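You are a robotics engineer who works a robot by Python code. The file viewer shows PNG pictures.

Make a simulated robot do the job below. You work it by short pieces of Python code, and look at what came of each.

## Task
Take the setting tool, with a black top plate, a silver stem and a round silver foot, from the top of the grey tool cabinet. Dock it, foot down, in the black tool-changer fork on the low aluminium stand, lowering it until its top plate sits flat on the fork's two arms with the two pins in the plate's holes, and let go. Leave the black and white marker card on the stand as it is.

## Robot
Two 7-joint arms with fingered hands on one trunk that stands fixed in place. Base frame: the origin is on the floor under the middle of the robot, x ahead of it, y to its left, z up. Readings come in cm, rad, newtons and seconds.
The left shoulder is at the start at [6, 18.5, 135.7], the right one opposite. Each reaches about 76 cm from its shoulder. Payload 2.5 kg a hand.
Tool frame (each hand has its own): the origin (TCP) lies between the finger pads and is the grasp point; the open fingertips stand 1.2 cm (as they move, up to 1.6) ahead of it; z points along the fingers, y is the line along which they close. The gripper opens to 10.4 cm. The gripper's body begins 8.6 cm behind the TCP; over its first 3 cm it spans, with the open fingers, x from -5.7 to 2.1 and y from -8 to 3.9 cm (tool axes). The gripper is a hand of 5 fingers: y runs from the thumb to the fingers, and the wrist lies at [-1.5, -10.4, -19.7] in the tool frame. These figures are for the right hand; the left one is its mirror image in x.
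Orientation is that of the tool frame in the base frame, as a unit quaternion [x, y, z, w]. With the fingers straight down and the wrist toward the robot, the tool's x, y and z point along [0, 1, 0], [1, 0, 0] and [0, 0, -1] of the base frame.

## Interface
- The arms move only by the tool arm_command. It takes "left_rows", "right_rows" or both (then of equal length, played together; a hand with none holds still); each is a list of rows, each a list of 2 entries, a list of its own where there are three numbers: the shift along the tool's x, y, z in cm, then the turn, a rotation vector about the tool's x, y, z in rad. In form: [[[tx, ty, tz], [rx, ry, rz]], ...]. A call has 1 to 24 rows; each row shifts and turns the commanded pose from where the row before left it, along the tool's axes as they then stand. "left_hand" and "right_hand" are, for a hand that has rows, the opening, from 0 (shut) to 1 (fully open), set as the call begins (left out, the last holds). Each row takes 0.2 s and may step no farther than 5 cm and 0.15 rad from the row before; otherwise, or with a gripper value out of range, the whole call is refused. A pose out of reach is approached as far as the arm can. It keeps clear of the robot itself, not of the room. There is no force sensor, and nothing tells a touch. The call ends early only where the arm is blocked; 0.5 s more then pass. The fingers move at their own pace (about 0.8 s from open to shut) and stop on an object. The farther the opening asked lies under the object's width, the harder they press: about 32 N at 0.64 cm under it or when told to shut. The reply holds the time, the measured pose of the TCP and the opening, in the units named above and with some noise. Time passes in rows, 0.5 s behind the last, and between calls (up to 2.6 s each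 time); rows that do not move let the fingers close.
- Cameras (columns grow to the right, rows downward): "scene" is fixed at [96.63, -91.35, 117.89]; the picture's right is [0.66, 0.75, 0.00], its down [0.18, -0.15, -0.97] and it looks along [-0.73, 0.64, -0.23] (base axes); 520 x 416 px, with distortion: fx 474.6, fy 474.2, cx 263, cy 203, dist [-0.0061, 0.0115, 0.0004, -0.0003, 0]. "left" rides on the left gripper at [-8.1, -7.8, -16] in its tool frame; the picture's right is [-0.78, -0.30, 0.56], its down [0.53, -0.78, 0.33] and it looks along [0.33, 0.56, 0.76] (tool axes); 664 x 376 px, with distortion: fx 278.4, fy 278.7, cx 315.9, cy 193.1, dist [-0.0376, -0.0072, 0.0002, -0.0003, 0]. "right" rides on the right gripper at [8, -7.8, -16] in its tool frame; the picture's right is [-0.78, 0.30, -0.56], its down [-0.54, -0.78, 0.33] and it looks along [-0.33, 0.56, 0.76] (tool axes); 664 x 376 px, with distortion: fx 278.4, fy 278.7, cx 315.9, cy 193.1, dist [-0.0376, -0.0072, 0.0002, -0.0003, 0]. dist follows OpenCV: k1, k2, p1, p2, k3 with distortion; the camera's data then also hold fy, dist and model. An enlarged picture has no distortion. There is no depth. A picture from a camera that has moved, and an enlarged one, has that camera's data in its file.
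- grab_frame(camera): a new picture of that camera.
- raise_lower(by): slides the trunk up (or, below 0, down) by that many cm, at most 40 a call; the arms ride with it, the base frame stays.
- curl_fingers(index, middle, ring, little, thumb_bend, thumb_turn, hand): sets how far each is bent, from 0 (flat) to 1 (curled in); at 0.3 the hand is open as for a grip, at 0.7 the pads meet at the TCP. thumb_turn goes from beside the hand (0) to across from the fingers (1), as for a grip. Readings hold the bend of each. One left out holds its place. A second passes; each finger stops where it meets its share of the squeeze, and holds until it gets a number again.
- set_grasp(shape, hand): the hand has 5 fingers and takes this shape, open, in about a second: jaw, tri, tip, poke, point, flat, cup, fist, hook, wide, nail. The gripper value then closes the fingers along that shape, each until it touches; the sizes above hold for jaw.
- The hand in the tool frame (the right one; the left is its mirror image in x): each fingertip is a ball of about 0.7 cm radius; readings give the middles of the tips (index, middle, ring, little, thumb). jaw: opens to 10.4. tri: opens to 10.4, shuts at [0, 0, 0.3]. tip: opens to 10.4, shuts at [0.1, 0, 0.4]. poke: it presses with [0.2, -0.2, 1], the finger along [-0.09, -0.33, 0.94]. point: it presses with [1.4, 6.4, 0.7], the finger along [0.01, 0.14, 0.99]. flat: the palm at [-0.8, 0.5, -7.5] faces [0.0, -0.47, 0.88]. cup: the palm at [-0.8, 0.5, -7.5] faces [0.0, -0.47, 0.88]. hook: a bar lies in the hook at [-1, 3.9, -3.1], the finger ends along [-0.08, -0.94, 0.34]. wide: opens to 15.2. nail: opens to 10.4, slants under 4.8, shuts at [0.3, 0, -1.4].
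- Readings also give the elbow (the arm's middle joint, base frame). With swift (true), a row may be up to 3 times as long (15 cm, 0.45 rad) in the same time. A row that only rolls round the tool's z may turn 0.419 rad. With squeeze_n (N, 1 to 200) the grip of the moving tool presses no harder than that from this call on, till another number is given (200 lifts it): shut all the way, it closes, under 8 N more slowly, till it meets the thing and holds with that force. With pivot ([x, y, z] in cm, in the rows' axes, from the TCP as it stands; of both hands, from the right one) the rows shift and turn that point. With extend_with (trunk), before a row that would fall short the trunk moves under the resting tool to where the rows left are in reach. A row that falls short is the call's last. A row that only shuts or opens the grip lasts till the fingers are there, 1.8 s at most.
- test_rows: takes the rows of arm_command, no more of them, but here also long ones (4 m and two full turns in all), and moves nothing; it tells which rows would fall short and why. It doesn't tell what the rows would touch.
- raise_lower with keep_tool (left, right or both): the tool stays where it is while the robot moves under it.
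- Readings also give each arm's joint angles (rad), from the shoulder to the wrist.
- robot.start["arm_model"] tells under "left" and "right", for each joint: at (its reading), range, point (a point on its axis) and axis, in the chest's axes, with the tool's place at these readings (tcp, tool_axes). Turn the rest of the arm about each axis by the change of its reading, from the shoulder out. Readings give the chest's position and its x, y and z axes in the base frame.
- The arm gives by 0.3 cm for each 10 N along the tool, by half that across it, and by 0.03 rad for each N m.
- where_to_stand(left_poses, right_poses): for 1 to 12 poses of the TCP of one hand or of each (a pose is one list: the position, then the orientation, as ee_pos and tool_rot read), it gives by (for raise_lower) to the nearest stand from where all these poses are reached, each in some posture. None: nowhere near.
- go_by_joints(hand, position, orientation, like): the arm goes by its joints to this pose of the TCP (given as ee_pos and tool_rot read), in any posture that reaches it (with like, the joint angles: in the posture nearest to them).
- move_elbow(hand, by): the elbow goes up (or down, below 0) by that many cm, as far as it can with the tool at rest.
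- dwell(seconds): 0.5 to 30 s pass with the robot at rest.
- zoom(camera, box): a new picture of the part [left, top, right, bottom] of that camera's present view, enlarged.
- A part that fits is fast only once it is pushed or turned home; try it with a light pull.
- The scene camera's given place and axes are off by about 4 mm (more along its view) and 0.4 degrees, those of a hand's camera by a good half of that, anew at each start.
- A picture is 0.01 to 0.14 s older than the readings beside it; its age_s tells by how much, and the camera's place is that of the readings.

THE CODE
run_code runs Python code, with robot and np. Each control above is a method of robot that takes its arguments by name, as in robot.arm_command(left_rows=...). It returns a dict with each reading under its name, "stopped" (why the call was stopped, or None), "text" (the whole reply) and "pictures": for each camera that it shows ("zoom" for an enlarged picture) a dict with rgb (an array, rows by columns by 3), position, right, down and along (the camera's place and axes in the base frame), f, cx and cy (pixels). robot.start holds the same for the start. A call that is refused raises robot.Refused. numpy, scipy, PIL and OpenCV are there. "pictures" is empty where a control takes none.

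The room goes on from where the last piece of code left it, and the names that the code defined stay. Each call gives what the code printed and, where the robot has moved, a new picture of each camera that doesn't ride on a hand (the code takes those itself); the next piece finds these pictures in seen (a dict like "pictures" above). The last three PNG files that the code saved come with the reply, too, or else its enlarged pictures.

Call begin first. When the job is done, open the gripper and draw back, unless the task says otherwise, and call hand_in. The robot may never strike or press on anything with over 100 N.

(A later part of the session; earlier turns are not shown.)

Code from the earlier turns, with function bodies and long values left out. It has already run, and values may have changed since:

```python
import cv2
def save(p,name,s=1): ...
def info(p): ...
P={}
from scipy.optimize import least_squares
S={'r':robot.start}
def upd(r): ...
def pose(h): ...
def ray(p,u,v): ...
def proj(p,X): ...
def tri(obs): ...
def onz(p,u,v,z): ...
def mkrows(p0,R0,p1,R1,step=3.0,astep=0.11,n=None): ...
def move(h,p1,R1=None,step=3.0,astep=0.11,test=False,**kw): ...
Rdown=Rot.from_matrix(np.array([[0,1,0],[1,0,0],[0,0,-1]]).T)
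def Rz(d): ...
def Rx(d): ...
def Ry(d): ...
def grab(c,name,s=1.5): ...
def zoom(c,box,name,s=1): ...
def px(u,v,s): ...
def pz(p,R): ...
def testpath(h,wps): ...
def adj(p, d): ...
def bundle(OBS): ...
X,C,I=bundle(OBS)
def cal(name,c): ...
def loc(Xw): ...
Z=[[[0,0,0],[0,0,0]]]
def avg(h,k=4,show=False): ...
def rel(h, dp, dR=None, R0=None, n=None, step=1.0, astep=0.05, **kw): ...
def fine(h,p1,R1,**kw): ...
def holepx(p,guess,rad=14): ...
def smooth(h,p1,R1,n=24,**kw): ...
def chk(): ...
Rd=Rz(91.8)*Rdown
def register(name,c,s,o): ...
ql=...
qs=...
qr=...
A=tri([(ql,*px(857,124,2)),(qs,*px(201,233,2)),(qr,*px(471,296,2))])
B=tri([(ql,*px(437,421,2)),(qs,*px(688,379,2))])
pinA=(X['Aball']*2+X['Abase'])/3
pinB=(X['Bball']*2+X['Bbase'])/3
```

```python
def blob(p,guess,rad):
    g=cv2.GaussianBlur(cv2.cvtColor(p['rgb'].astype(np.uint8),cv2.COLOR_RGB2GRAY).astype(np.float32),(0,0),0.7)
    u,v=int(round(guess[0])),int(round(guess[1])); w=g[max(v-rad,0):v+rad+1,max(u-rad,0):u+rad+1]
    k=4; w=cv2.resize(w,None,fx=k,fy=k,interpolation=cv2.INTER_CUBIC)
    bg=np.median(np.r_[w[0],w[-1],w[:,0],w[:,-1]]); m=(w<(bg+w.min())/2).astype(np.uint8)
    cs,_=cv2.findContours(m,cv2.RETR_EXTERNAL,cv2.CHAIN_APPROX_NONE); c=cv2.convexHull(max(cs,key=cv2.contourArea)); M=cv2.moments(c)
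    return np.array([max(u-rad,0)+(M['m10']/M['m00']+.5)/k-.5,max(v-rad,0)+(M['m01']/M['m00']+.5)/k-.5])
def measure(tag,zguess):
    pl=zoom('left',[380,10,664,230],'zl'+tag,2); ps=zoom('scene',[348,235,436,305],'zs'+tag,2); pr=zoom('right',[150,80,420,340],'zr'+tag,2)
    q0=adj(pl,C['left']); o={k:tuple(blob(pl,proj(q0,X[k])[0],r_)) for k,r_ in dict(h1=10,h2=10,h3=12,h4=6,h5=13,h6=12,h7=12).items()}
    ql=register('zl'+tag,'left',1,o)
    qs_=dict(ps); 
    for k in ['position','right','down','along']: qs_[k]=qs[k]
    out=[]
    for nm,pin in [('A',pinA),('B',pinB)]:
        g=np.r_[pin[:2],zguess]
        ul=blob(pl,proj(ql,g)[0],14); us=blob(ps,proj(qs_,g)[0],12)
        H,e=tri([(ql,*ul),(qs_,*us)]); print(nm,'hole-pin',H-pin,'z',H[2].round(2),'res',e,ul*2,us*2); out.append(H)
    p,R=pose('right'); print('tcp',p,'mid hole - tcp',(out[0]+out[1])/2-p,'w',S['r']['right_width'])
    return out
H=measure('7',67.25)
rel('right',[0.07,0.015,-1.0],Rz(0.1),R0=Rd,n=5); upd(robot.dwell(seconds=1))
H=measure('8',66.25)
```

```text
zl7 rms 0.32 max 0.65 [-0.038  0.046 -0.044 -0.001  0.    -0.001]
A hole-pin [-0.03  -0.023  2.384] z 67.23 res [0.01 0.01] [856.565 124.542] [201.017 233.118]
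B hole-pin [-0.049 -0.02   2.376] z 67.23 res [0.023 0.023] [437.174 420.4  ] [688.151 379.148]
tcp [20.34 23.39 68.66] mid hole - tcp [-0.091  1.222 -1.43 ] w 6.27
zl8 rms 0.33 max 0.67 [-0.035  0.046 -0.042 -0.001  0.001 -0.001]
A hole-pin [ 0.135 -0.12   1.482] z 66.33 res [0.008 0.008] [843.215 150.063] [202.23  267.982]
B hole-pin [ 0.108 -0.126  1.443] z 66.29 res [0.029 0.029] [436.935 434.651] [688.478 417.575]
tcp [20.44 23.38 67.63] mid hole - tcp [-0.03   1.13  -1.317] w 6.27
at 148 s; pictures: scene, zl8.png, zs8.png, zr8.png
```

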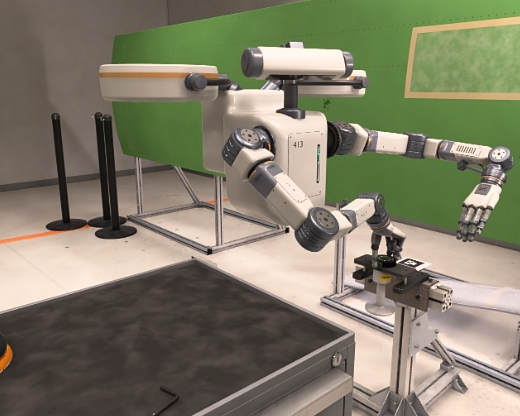

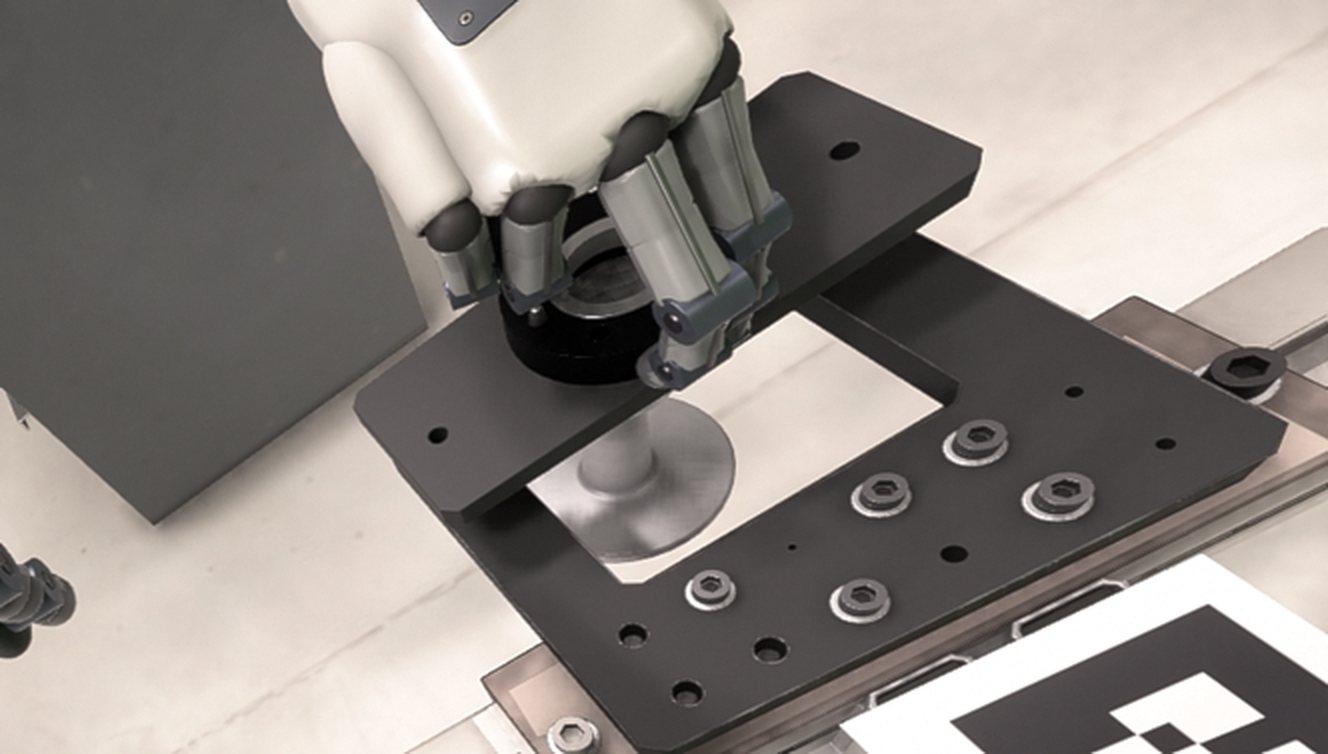

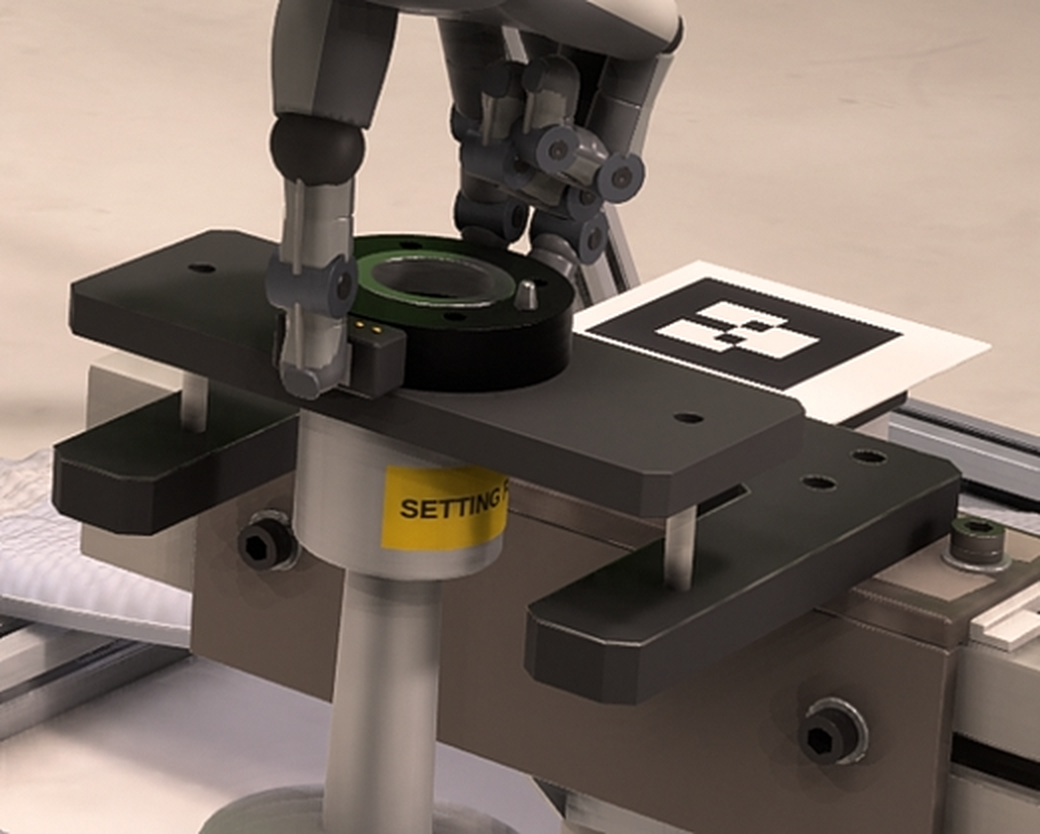

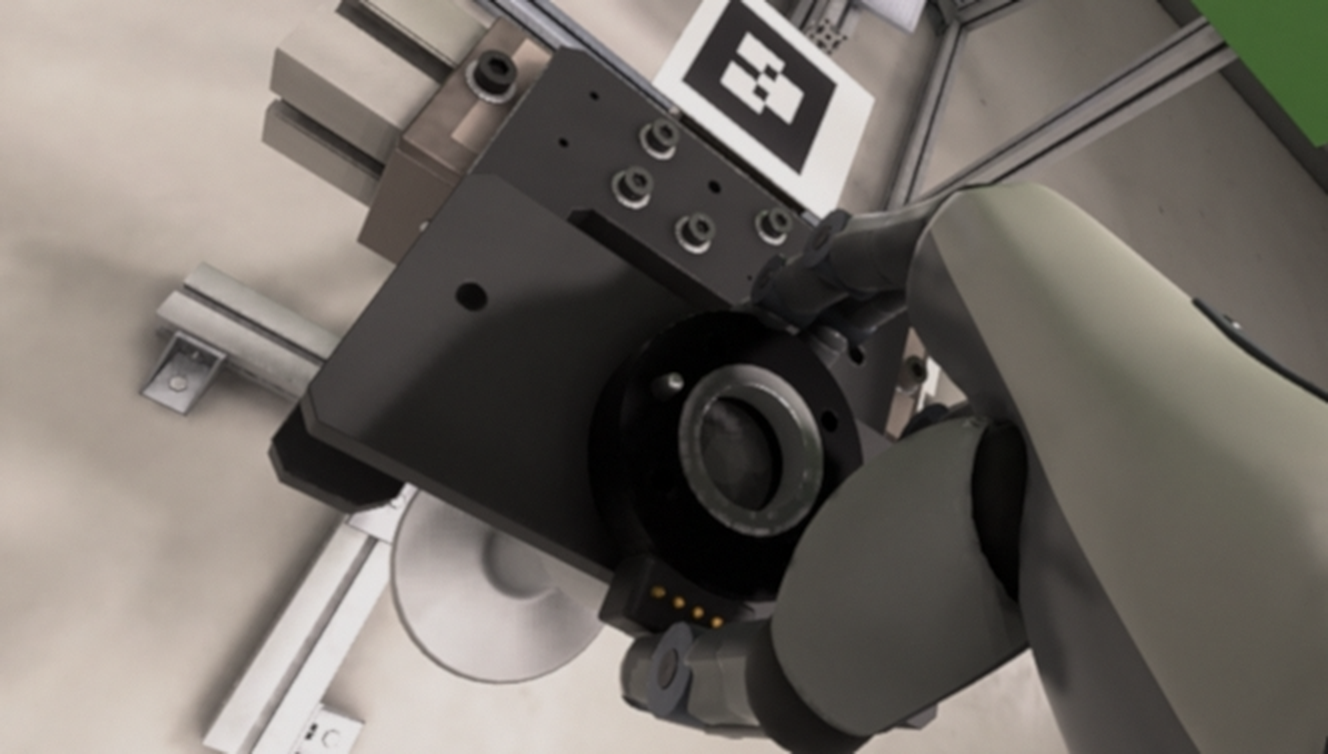

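```python
rel('right',[-0.11,0.11,-0.15],R0=Rd,n=3); upd(robot.dwell(seconds=1))
H=measure('9',66.15)
```

```text
zl9 rms 0.33 max 0.69 [-0.037  0.047 -0.043 -0.002  0.001 -0.002]
A hole-pin [-0.053 -0.076  1.328] z 66.18 res [0.012 0.012] [849.91  150.319] [197.009 271.108]
B hole-pin [-0.077 -0.087  1.301] z 66.15 res [0.026 0.026] [442.905 434.162] [682.415 420.533]
tcp [20.29 23.49 67.59] mid hole - tcp [-0.067  1.062 -1.425] w 6.27
at 150 s; pictures: scene, zl9.png, zs9.png, zr9.png
```

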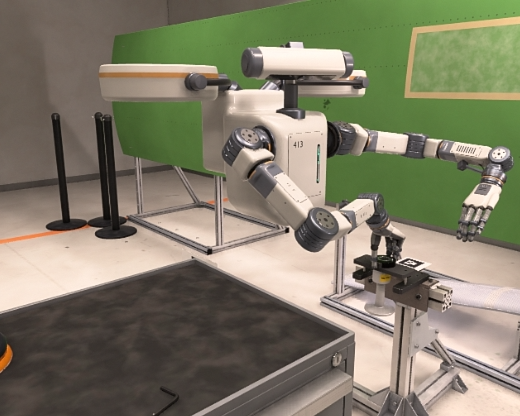

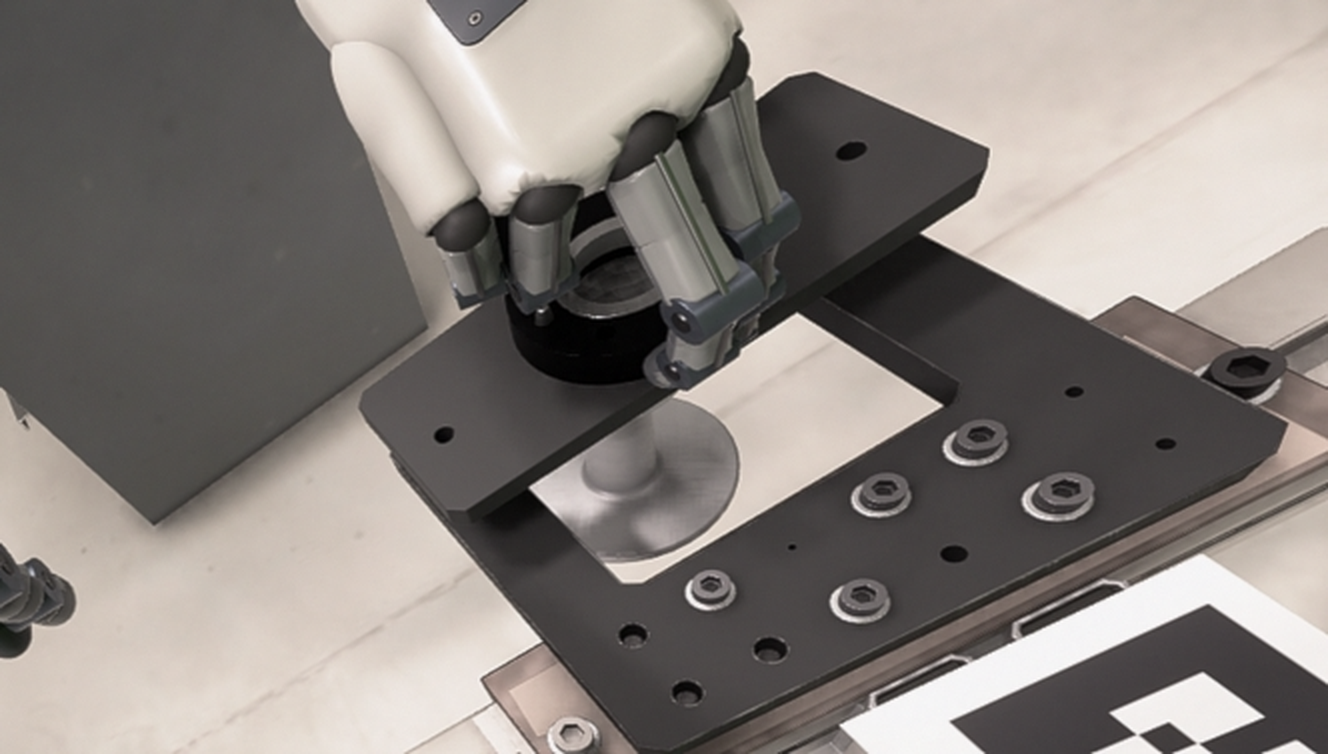

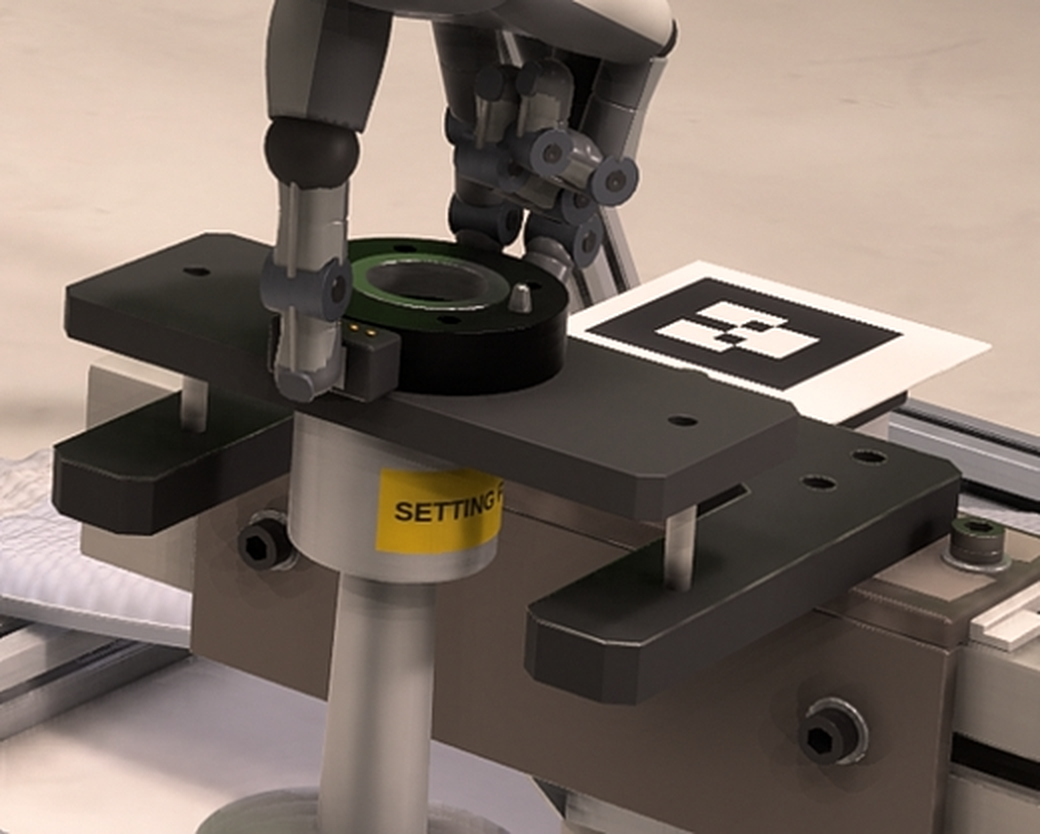

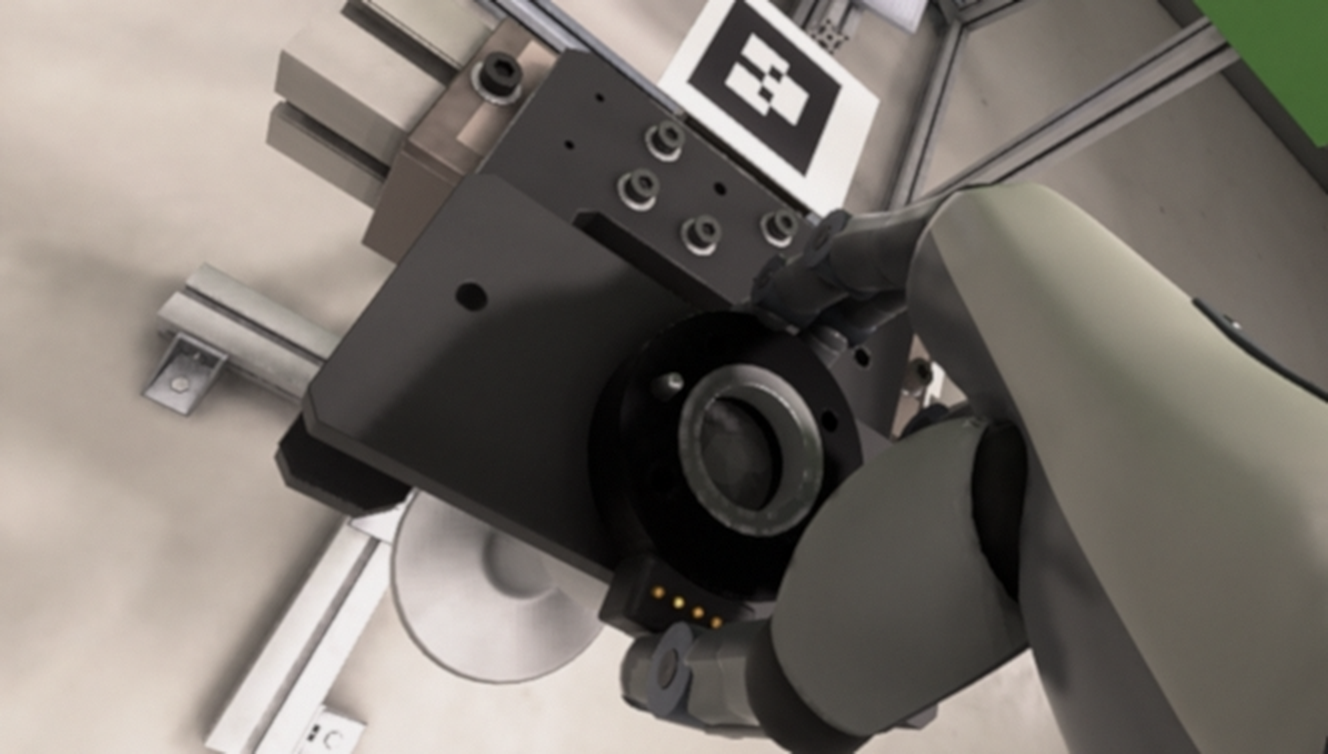

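```python
rel('right',[0.04,0.07,-0.35],R0=Rd,n=4); upd(robot.dwell(seconds=1))
H=measure('10',65.8)
e=(H[0]+H[1]-pinA-pinB)/2
if np.linalg.norm(e[:2])<0.13:
    rel('right',[-0.6*e[0],-0.6*e[1],-0.5],R0=Rd,n=6); upd(robot.dwell(seconds=1))
    H=measure('11',65.3)
```

```text
zl10 rms 0.32 max 0.63 [-0.037  0.046 -0.046 -0.001  0.001 -0.001]
A hole-pin [ 0.059 -0.03   0.948] z 65.8 res [0.013 0.013] [845.25  162.859] [200.766 285.374]
B hole-pin [0.037 0.032 0.868] z 65.72 res [0.023 0.023] [444.36  443.961] [688.045 437.175]
tcp [20.38 23.47 67.14] mid hole - tcp [-0.044  1.165 -1.382] w 6.26
zl11 rms 0.32 max 0.63 [-0.038  0.047 -0.045 -0.001  0.001 -0.001]
A hole-pin [ 0.054 -0.041  0.422] z 65.27 res [0.006 0.006] [842.751 174.964] [199.538 304.417]
B hole-pin [0.031 0.008 0.512] z 65.36 res [0.011 0.011] [446.423 447.985] [686.696 451.153]
tcp [20.36 23.41 66.65] mid hole - tcp [-0.029  1.207 -1.333] w 6.26
at 155 s; pictures: scene, zl11.png, zs11.png, zr11.png
```

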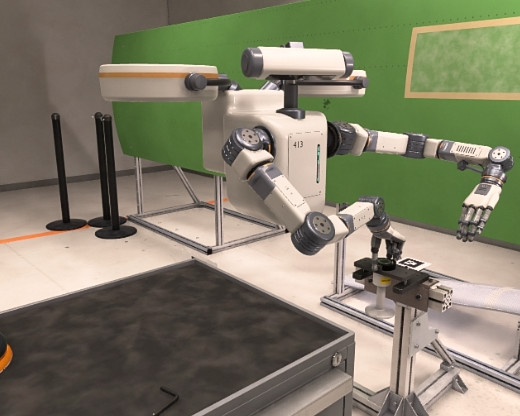

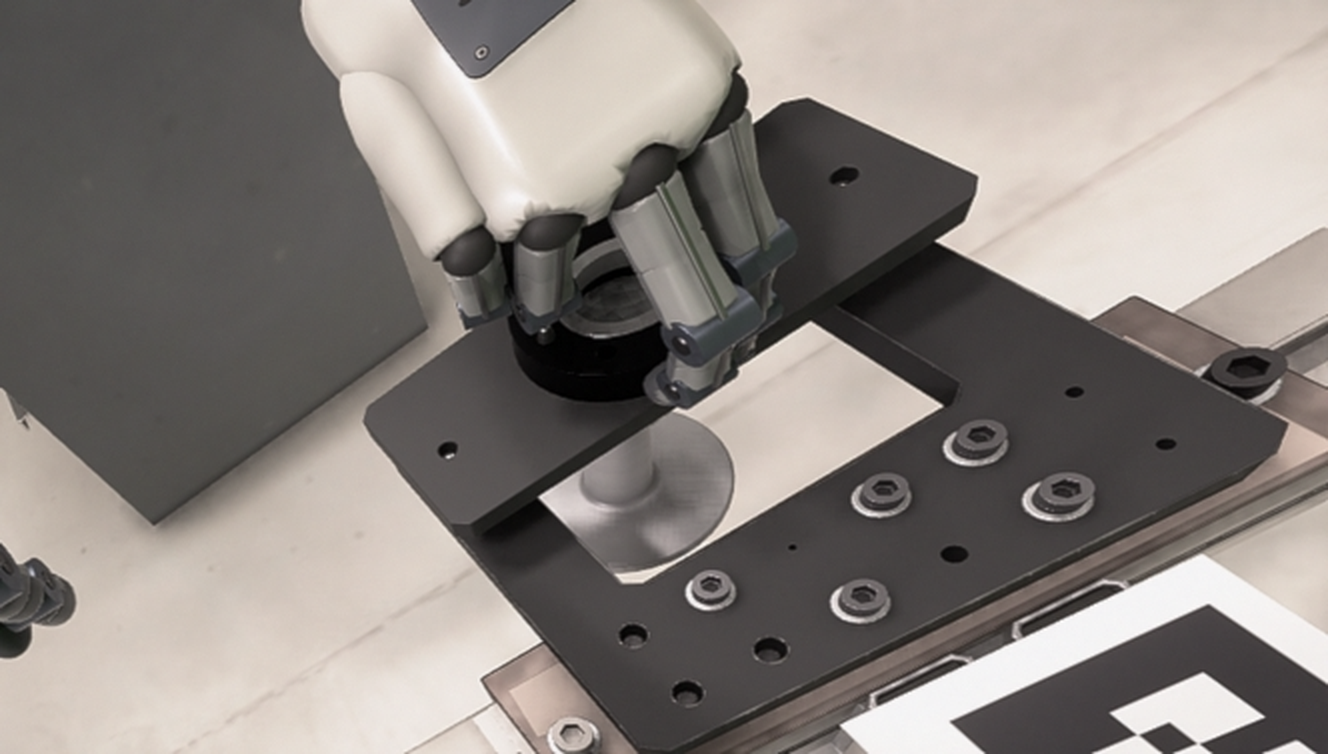

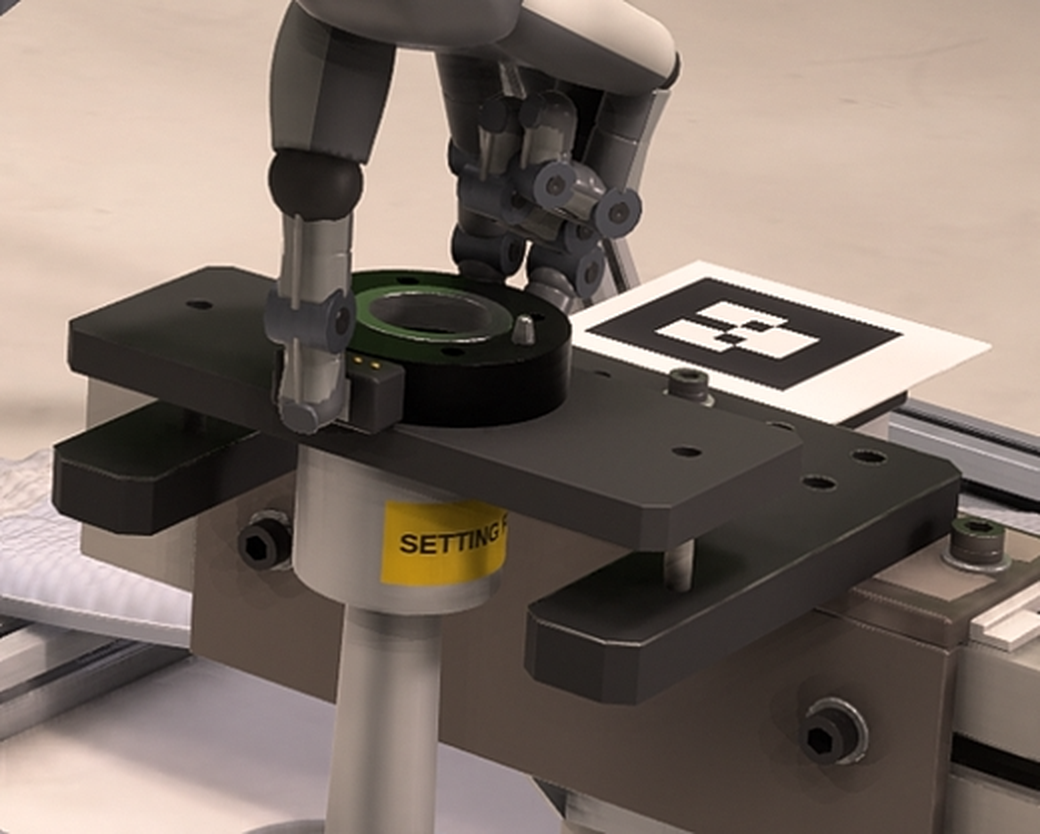

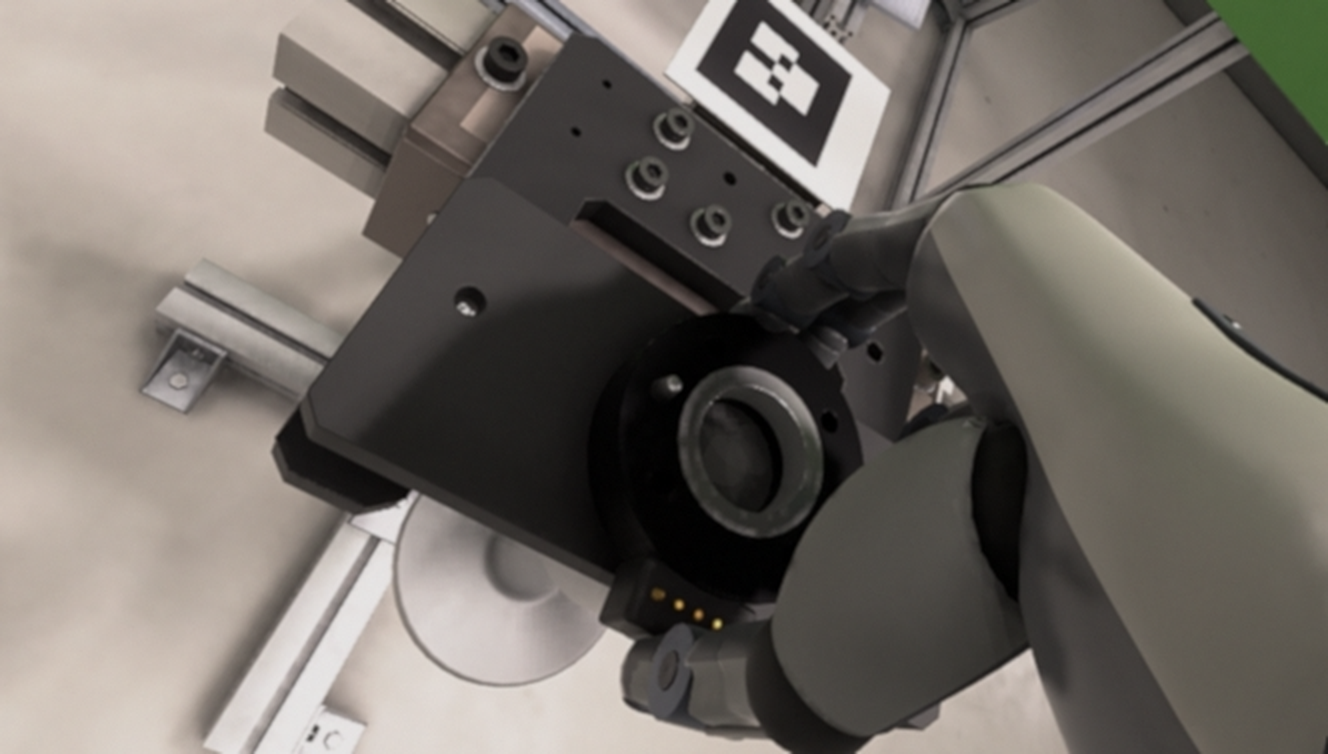

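```python
def look(tag):
    zoom('left',[380,10,664,230],'zl'+tag,2); zoom('scene',[348,235,436,305],'zs'+tag,2); zoom('right',[150,80,420,340],'zr'+tag,2)
    p,R=pose('right'); print('tcp',p,(R*Rd.inv()).as_rotvec(),S['r']['right_width'])
rel('right',[-0.02,0.0,-1.2],R0=Rd,n=12); upd(robot.dwell(seconds=1)); look('12')
```

```text
tcp [20.3  23.42 65.37] [-0.002 -0.    -0.005] 6.32
at 158 s; pictures: scene, zl12.png, zs12.png, zr12.png
```

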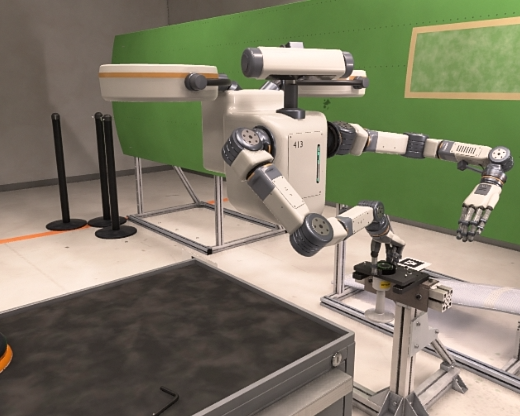

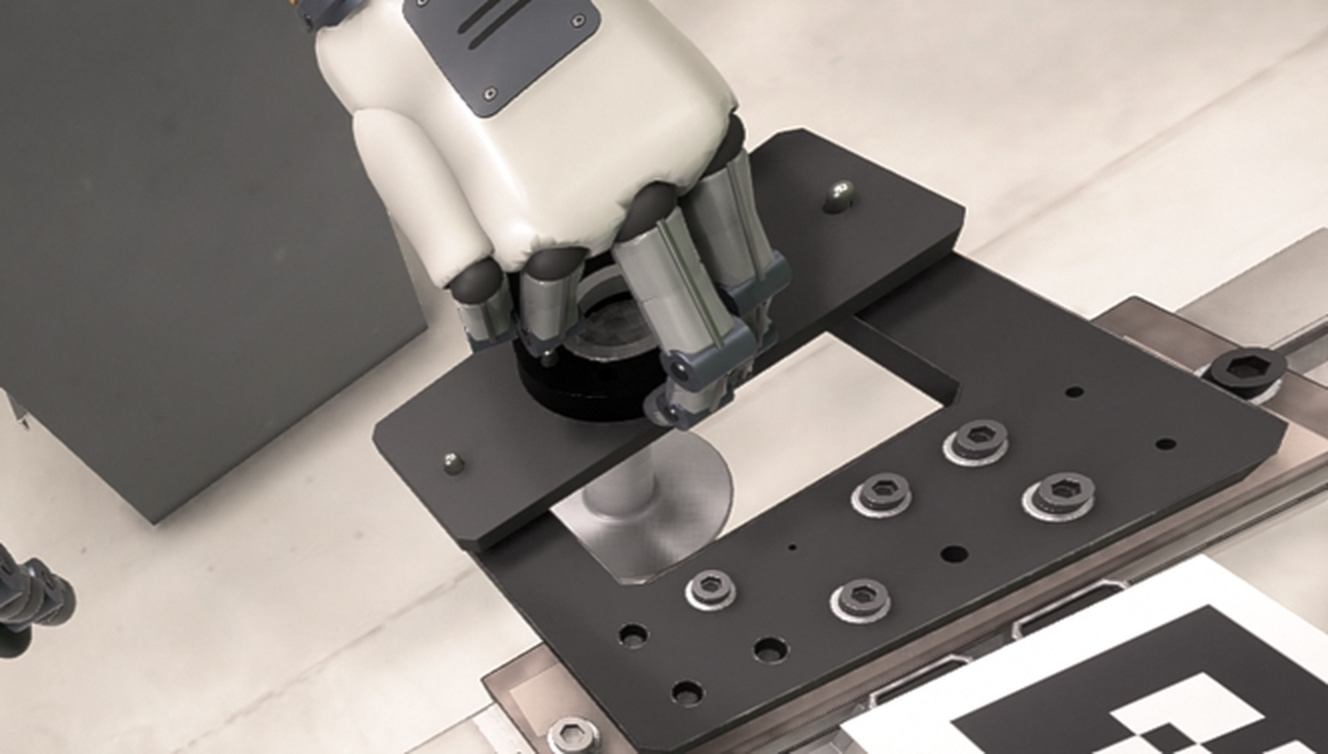

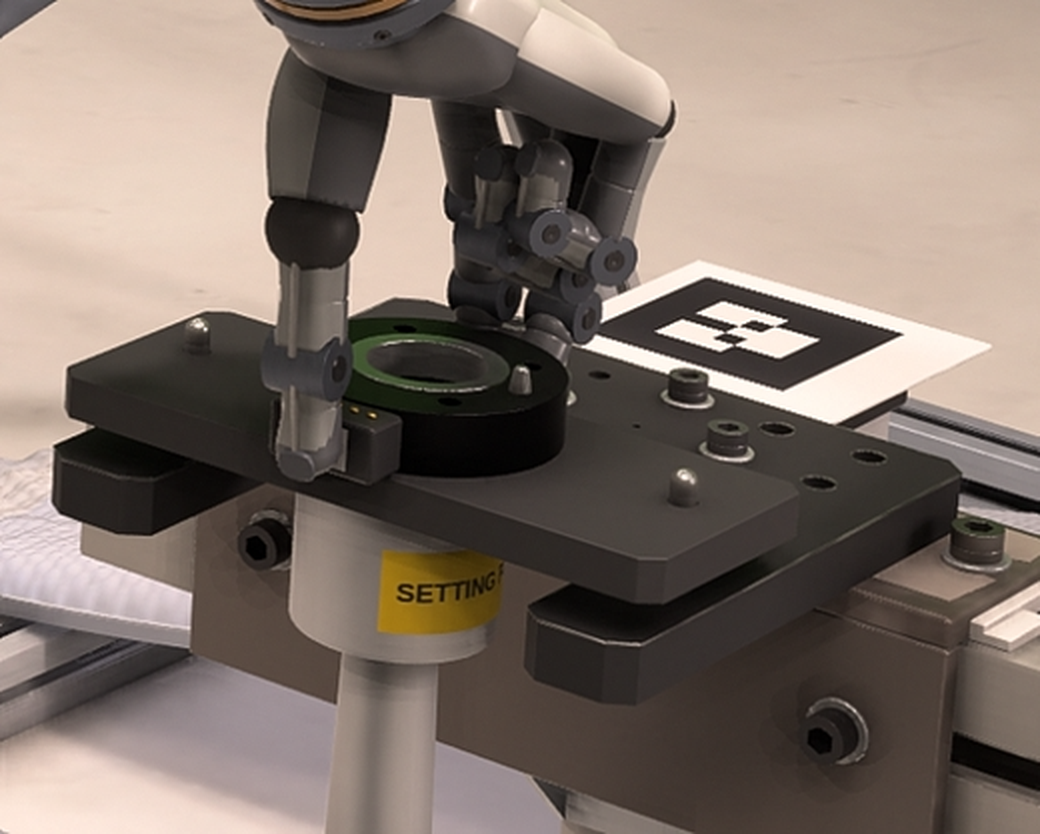

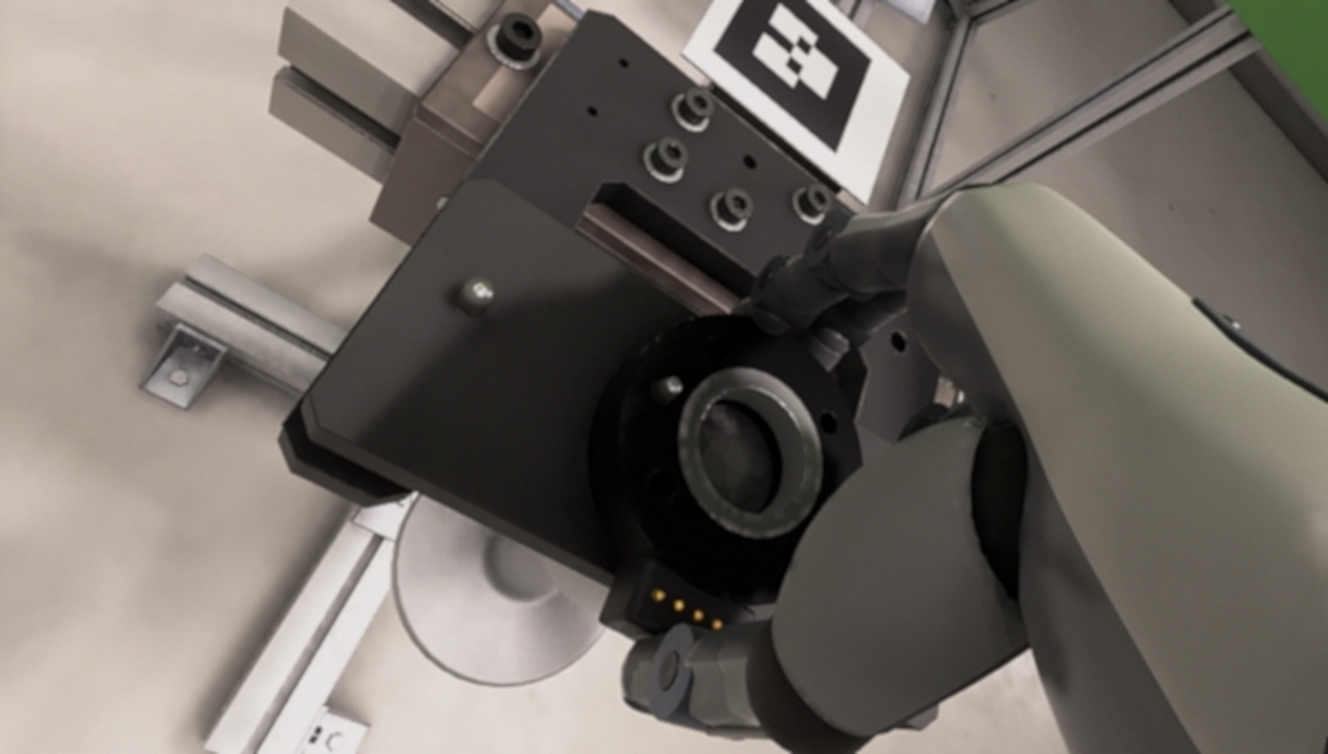

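```python
rel('right',[0.0,0.0,-1.3],R0=Rd,n=14); upd(robot.dwell(seconds=1)); look('13')
```

```text
tcp [20.4  23.5  64.42] [ 0.006  0.    -0.003] 6.31
at 162 s; pictures: scene, zl13.png, zs13.png, zr13.png
```

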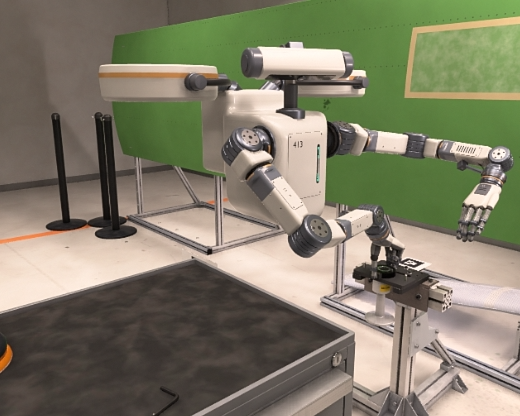

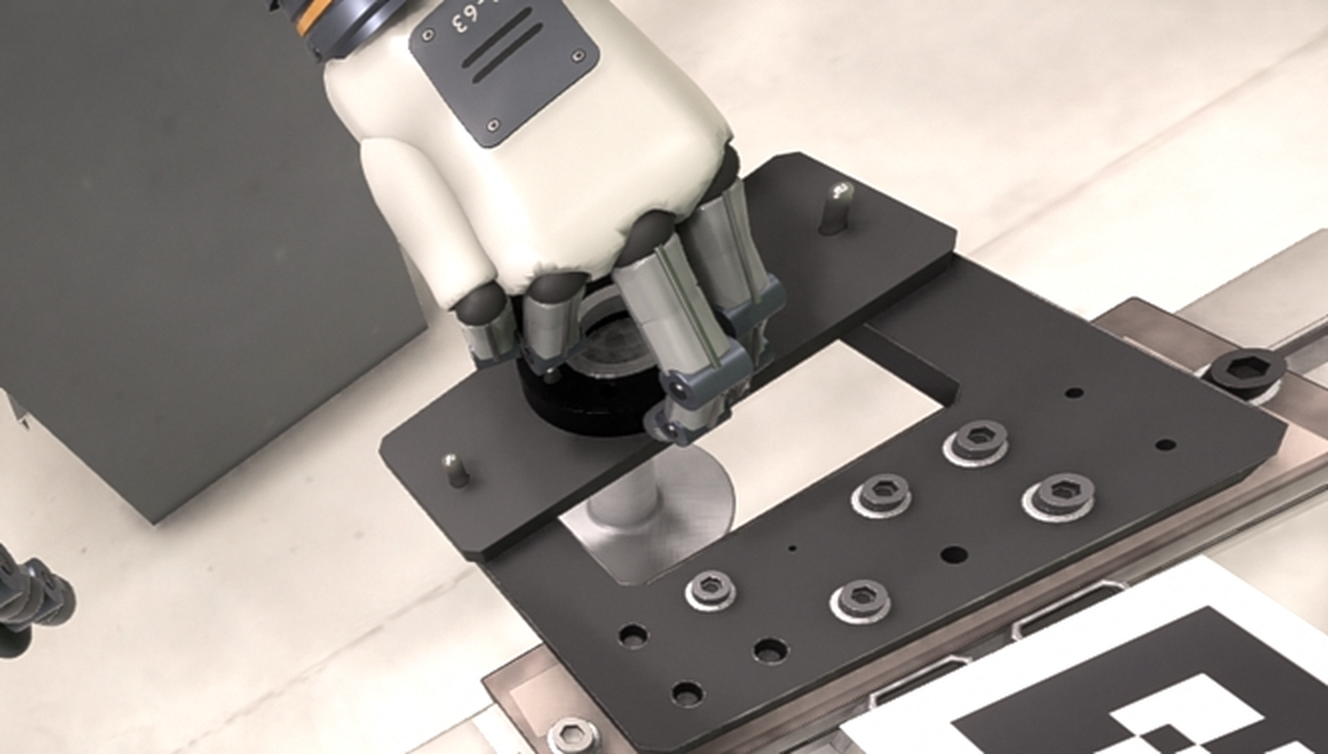

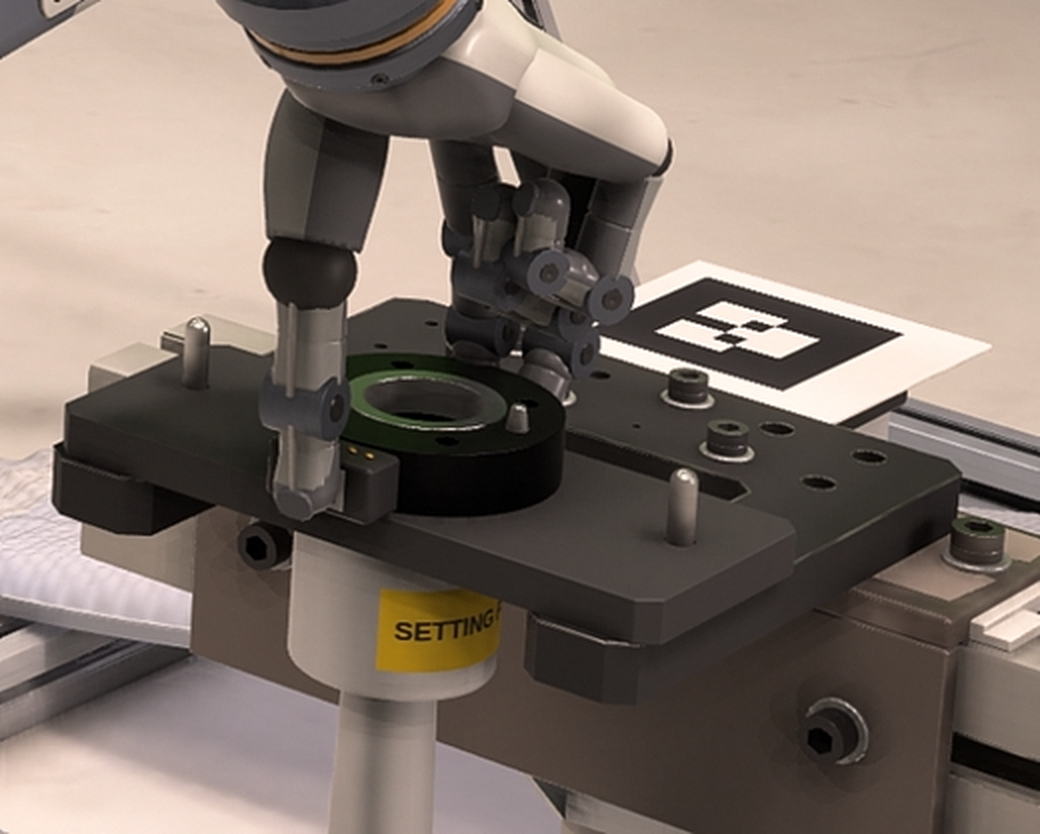

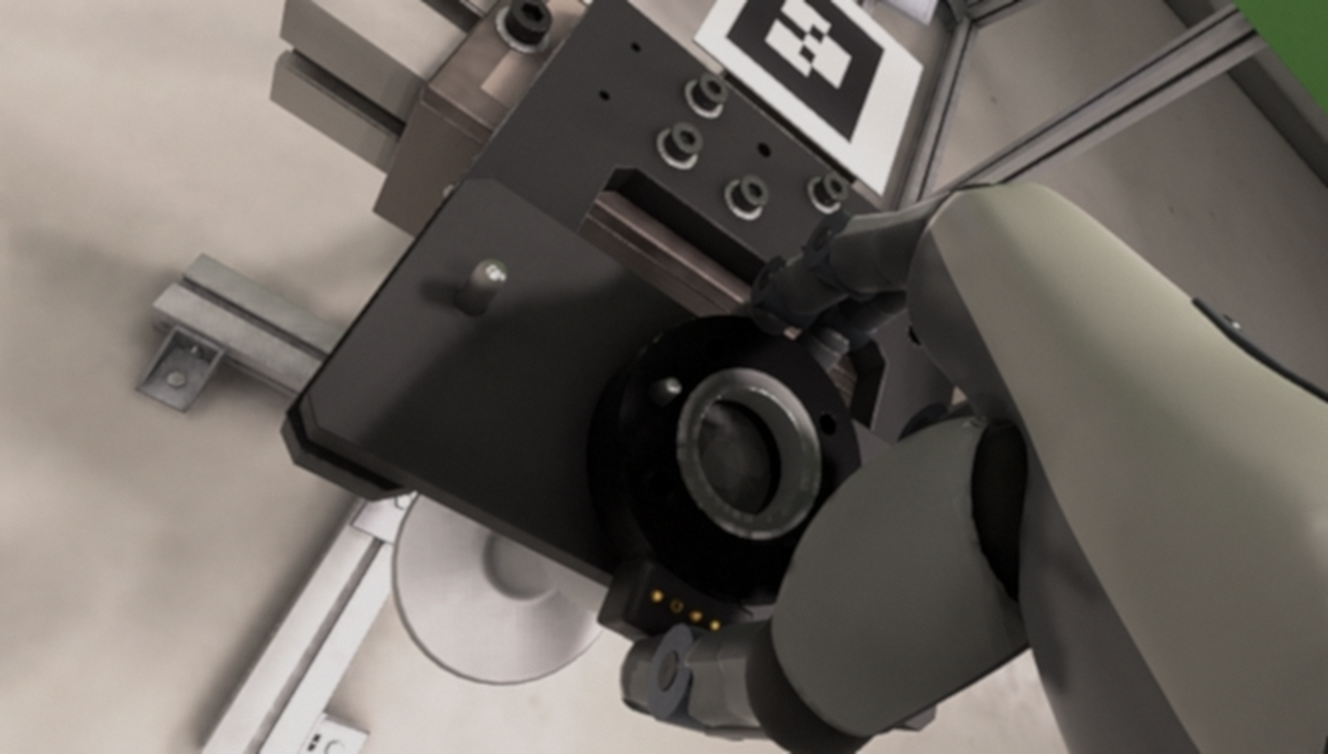

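```python
r=upd(robot.arm_command(right_rows=Z*4,right_hand=0.0,squeeze_n=8)); print(r['right_width'],r['right_ee_pos'])
r=upd(robot.arm_command(right_rows=Z*8,right_hand=1.0)); print(r['right_width'],r['right_fingertips'],r['right_ee_pos'])
upd(robot.dwell(seconds=1)); look('14')
```

```text
7.31 [20.41, 23.55, 64.39]
9.79 [[0.88, 5.98, 0.21], [-0.88, 5.89, 0.4], [-2.48, -0.67, -5.59], [-3.6, -0.84, -6.19], [0.05, -6.0, 0.03]] [20.42, 23.39, 64.33]
tcp [20.42 23.39 64.33] [ 0.     0.    -0.007] 9.79
at 172 s; pictures: scene, zl14.png, zs14.png, zr14.png
```

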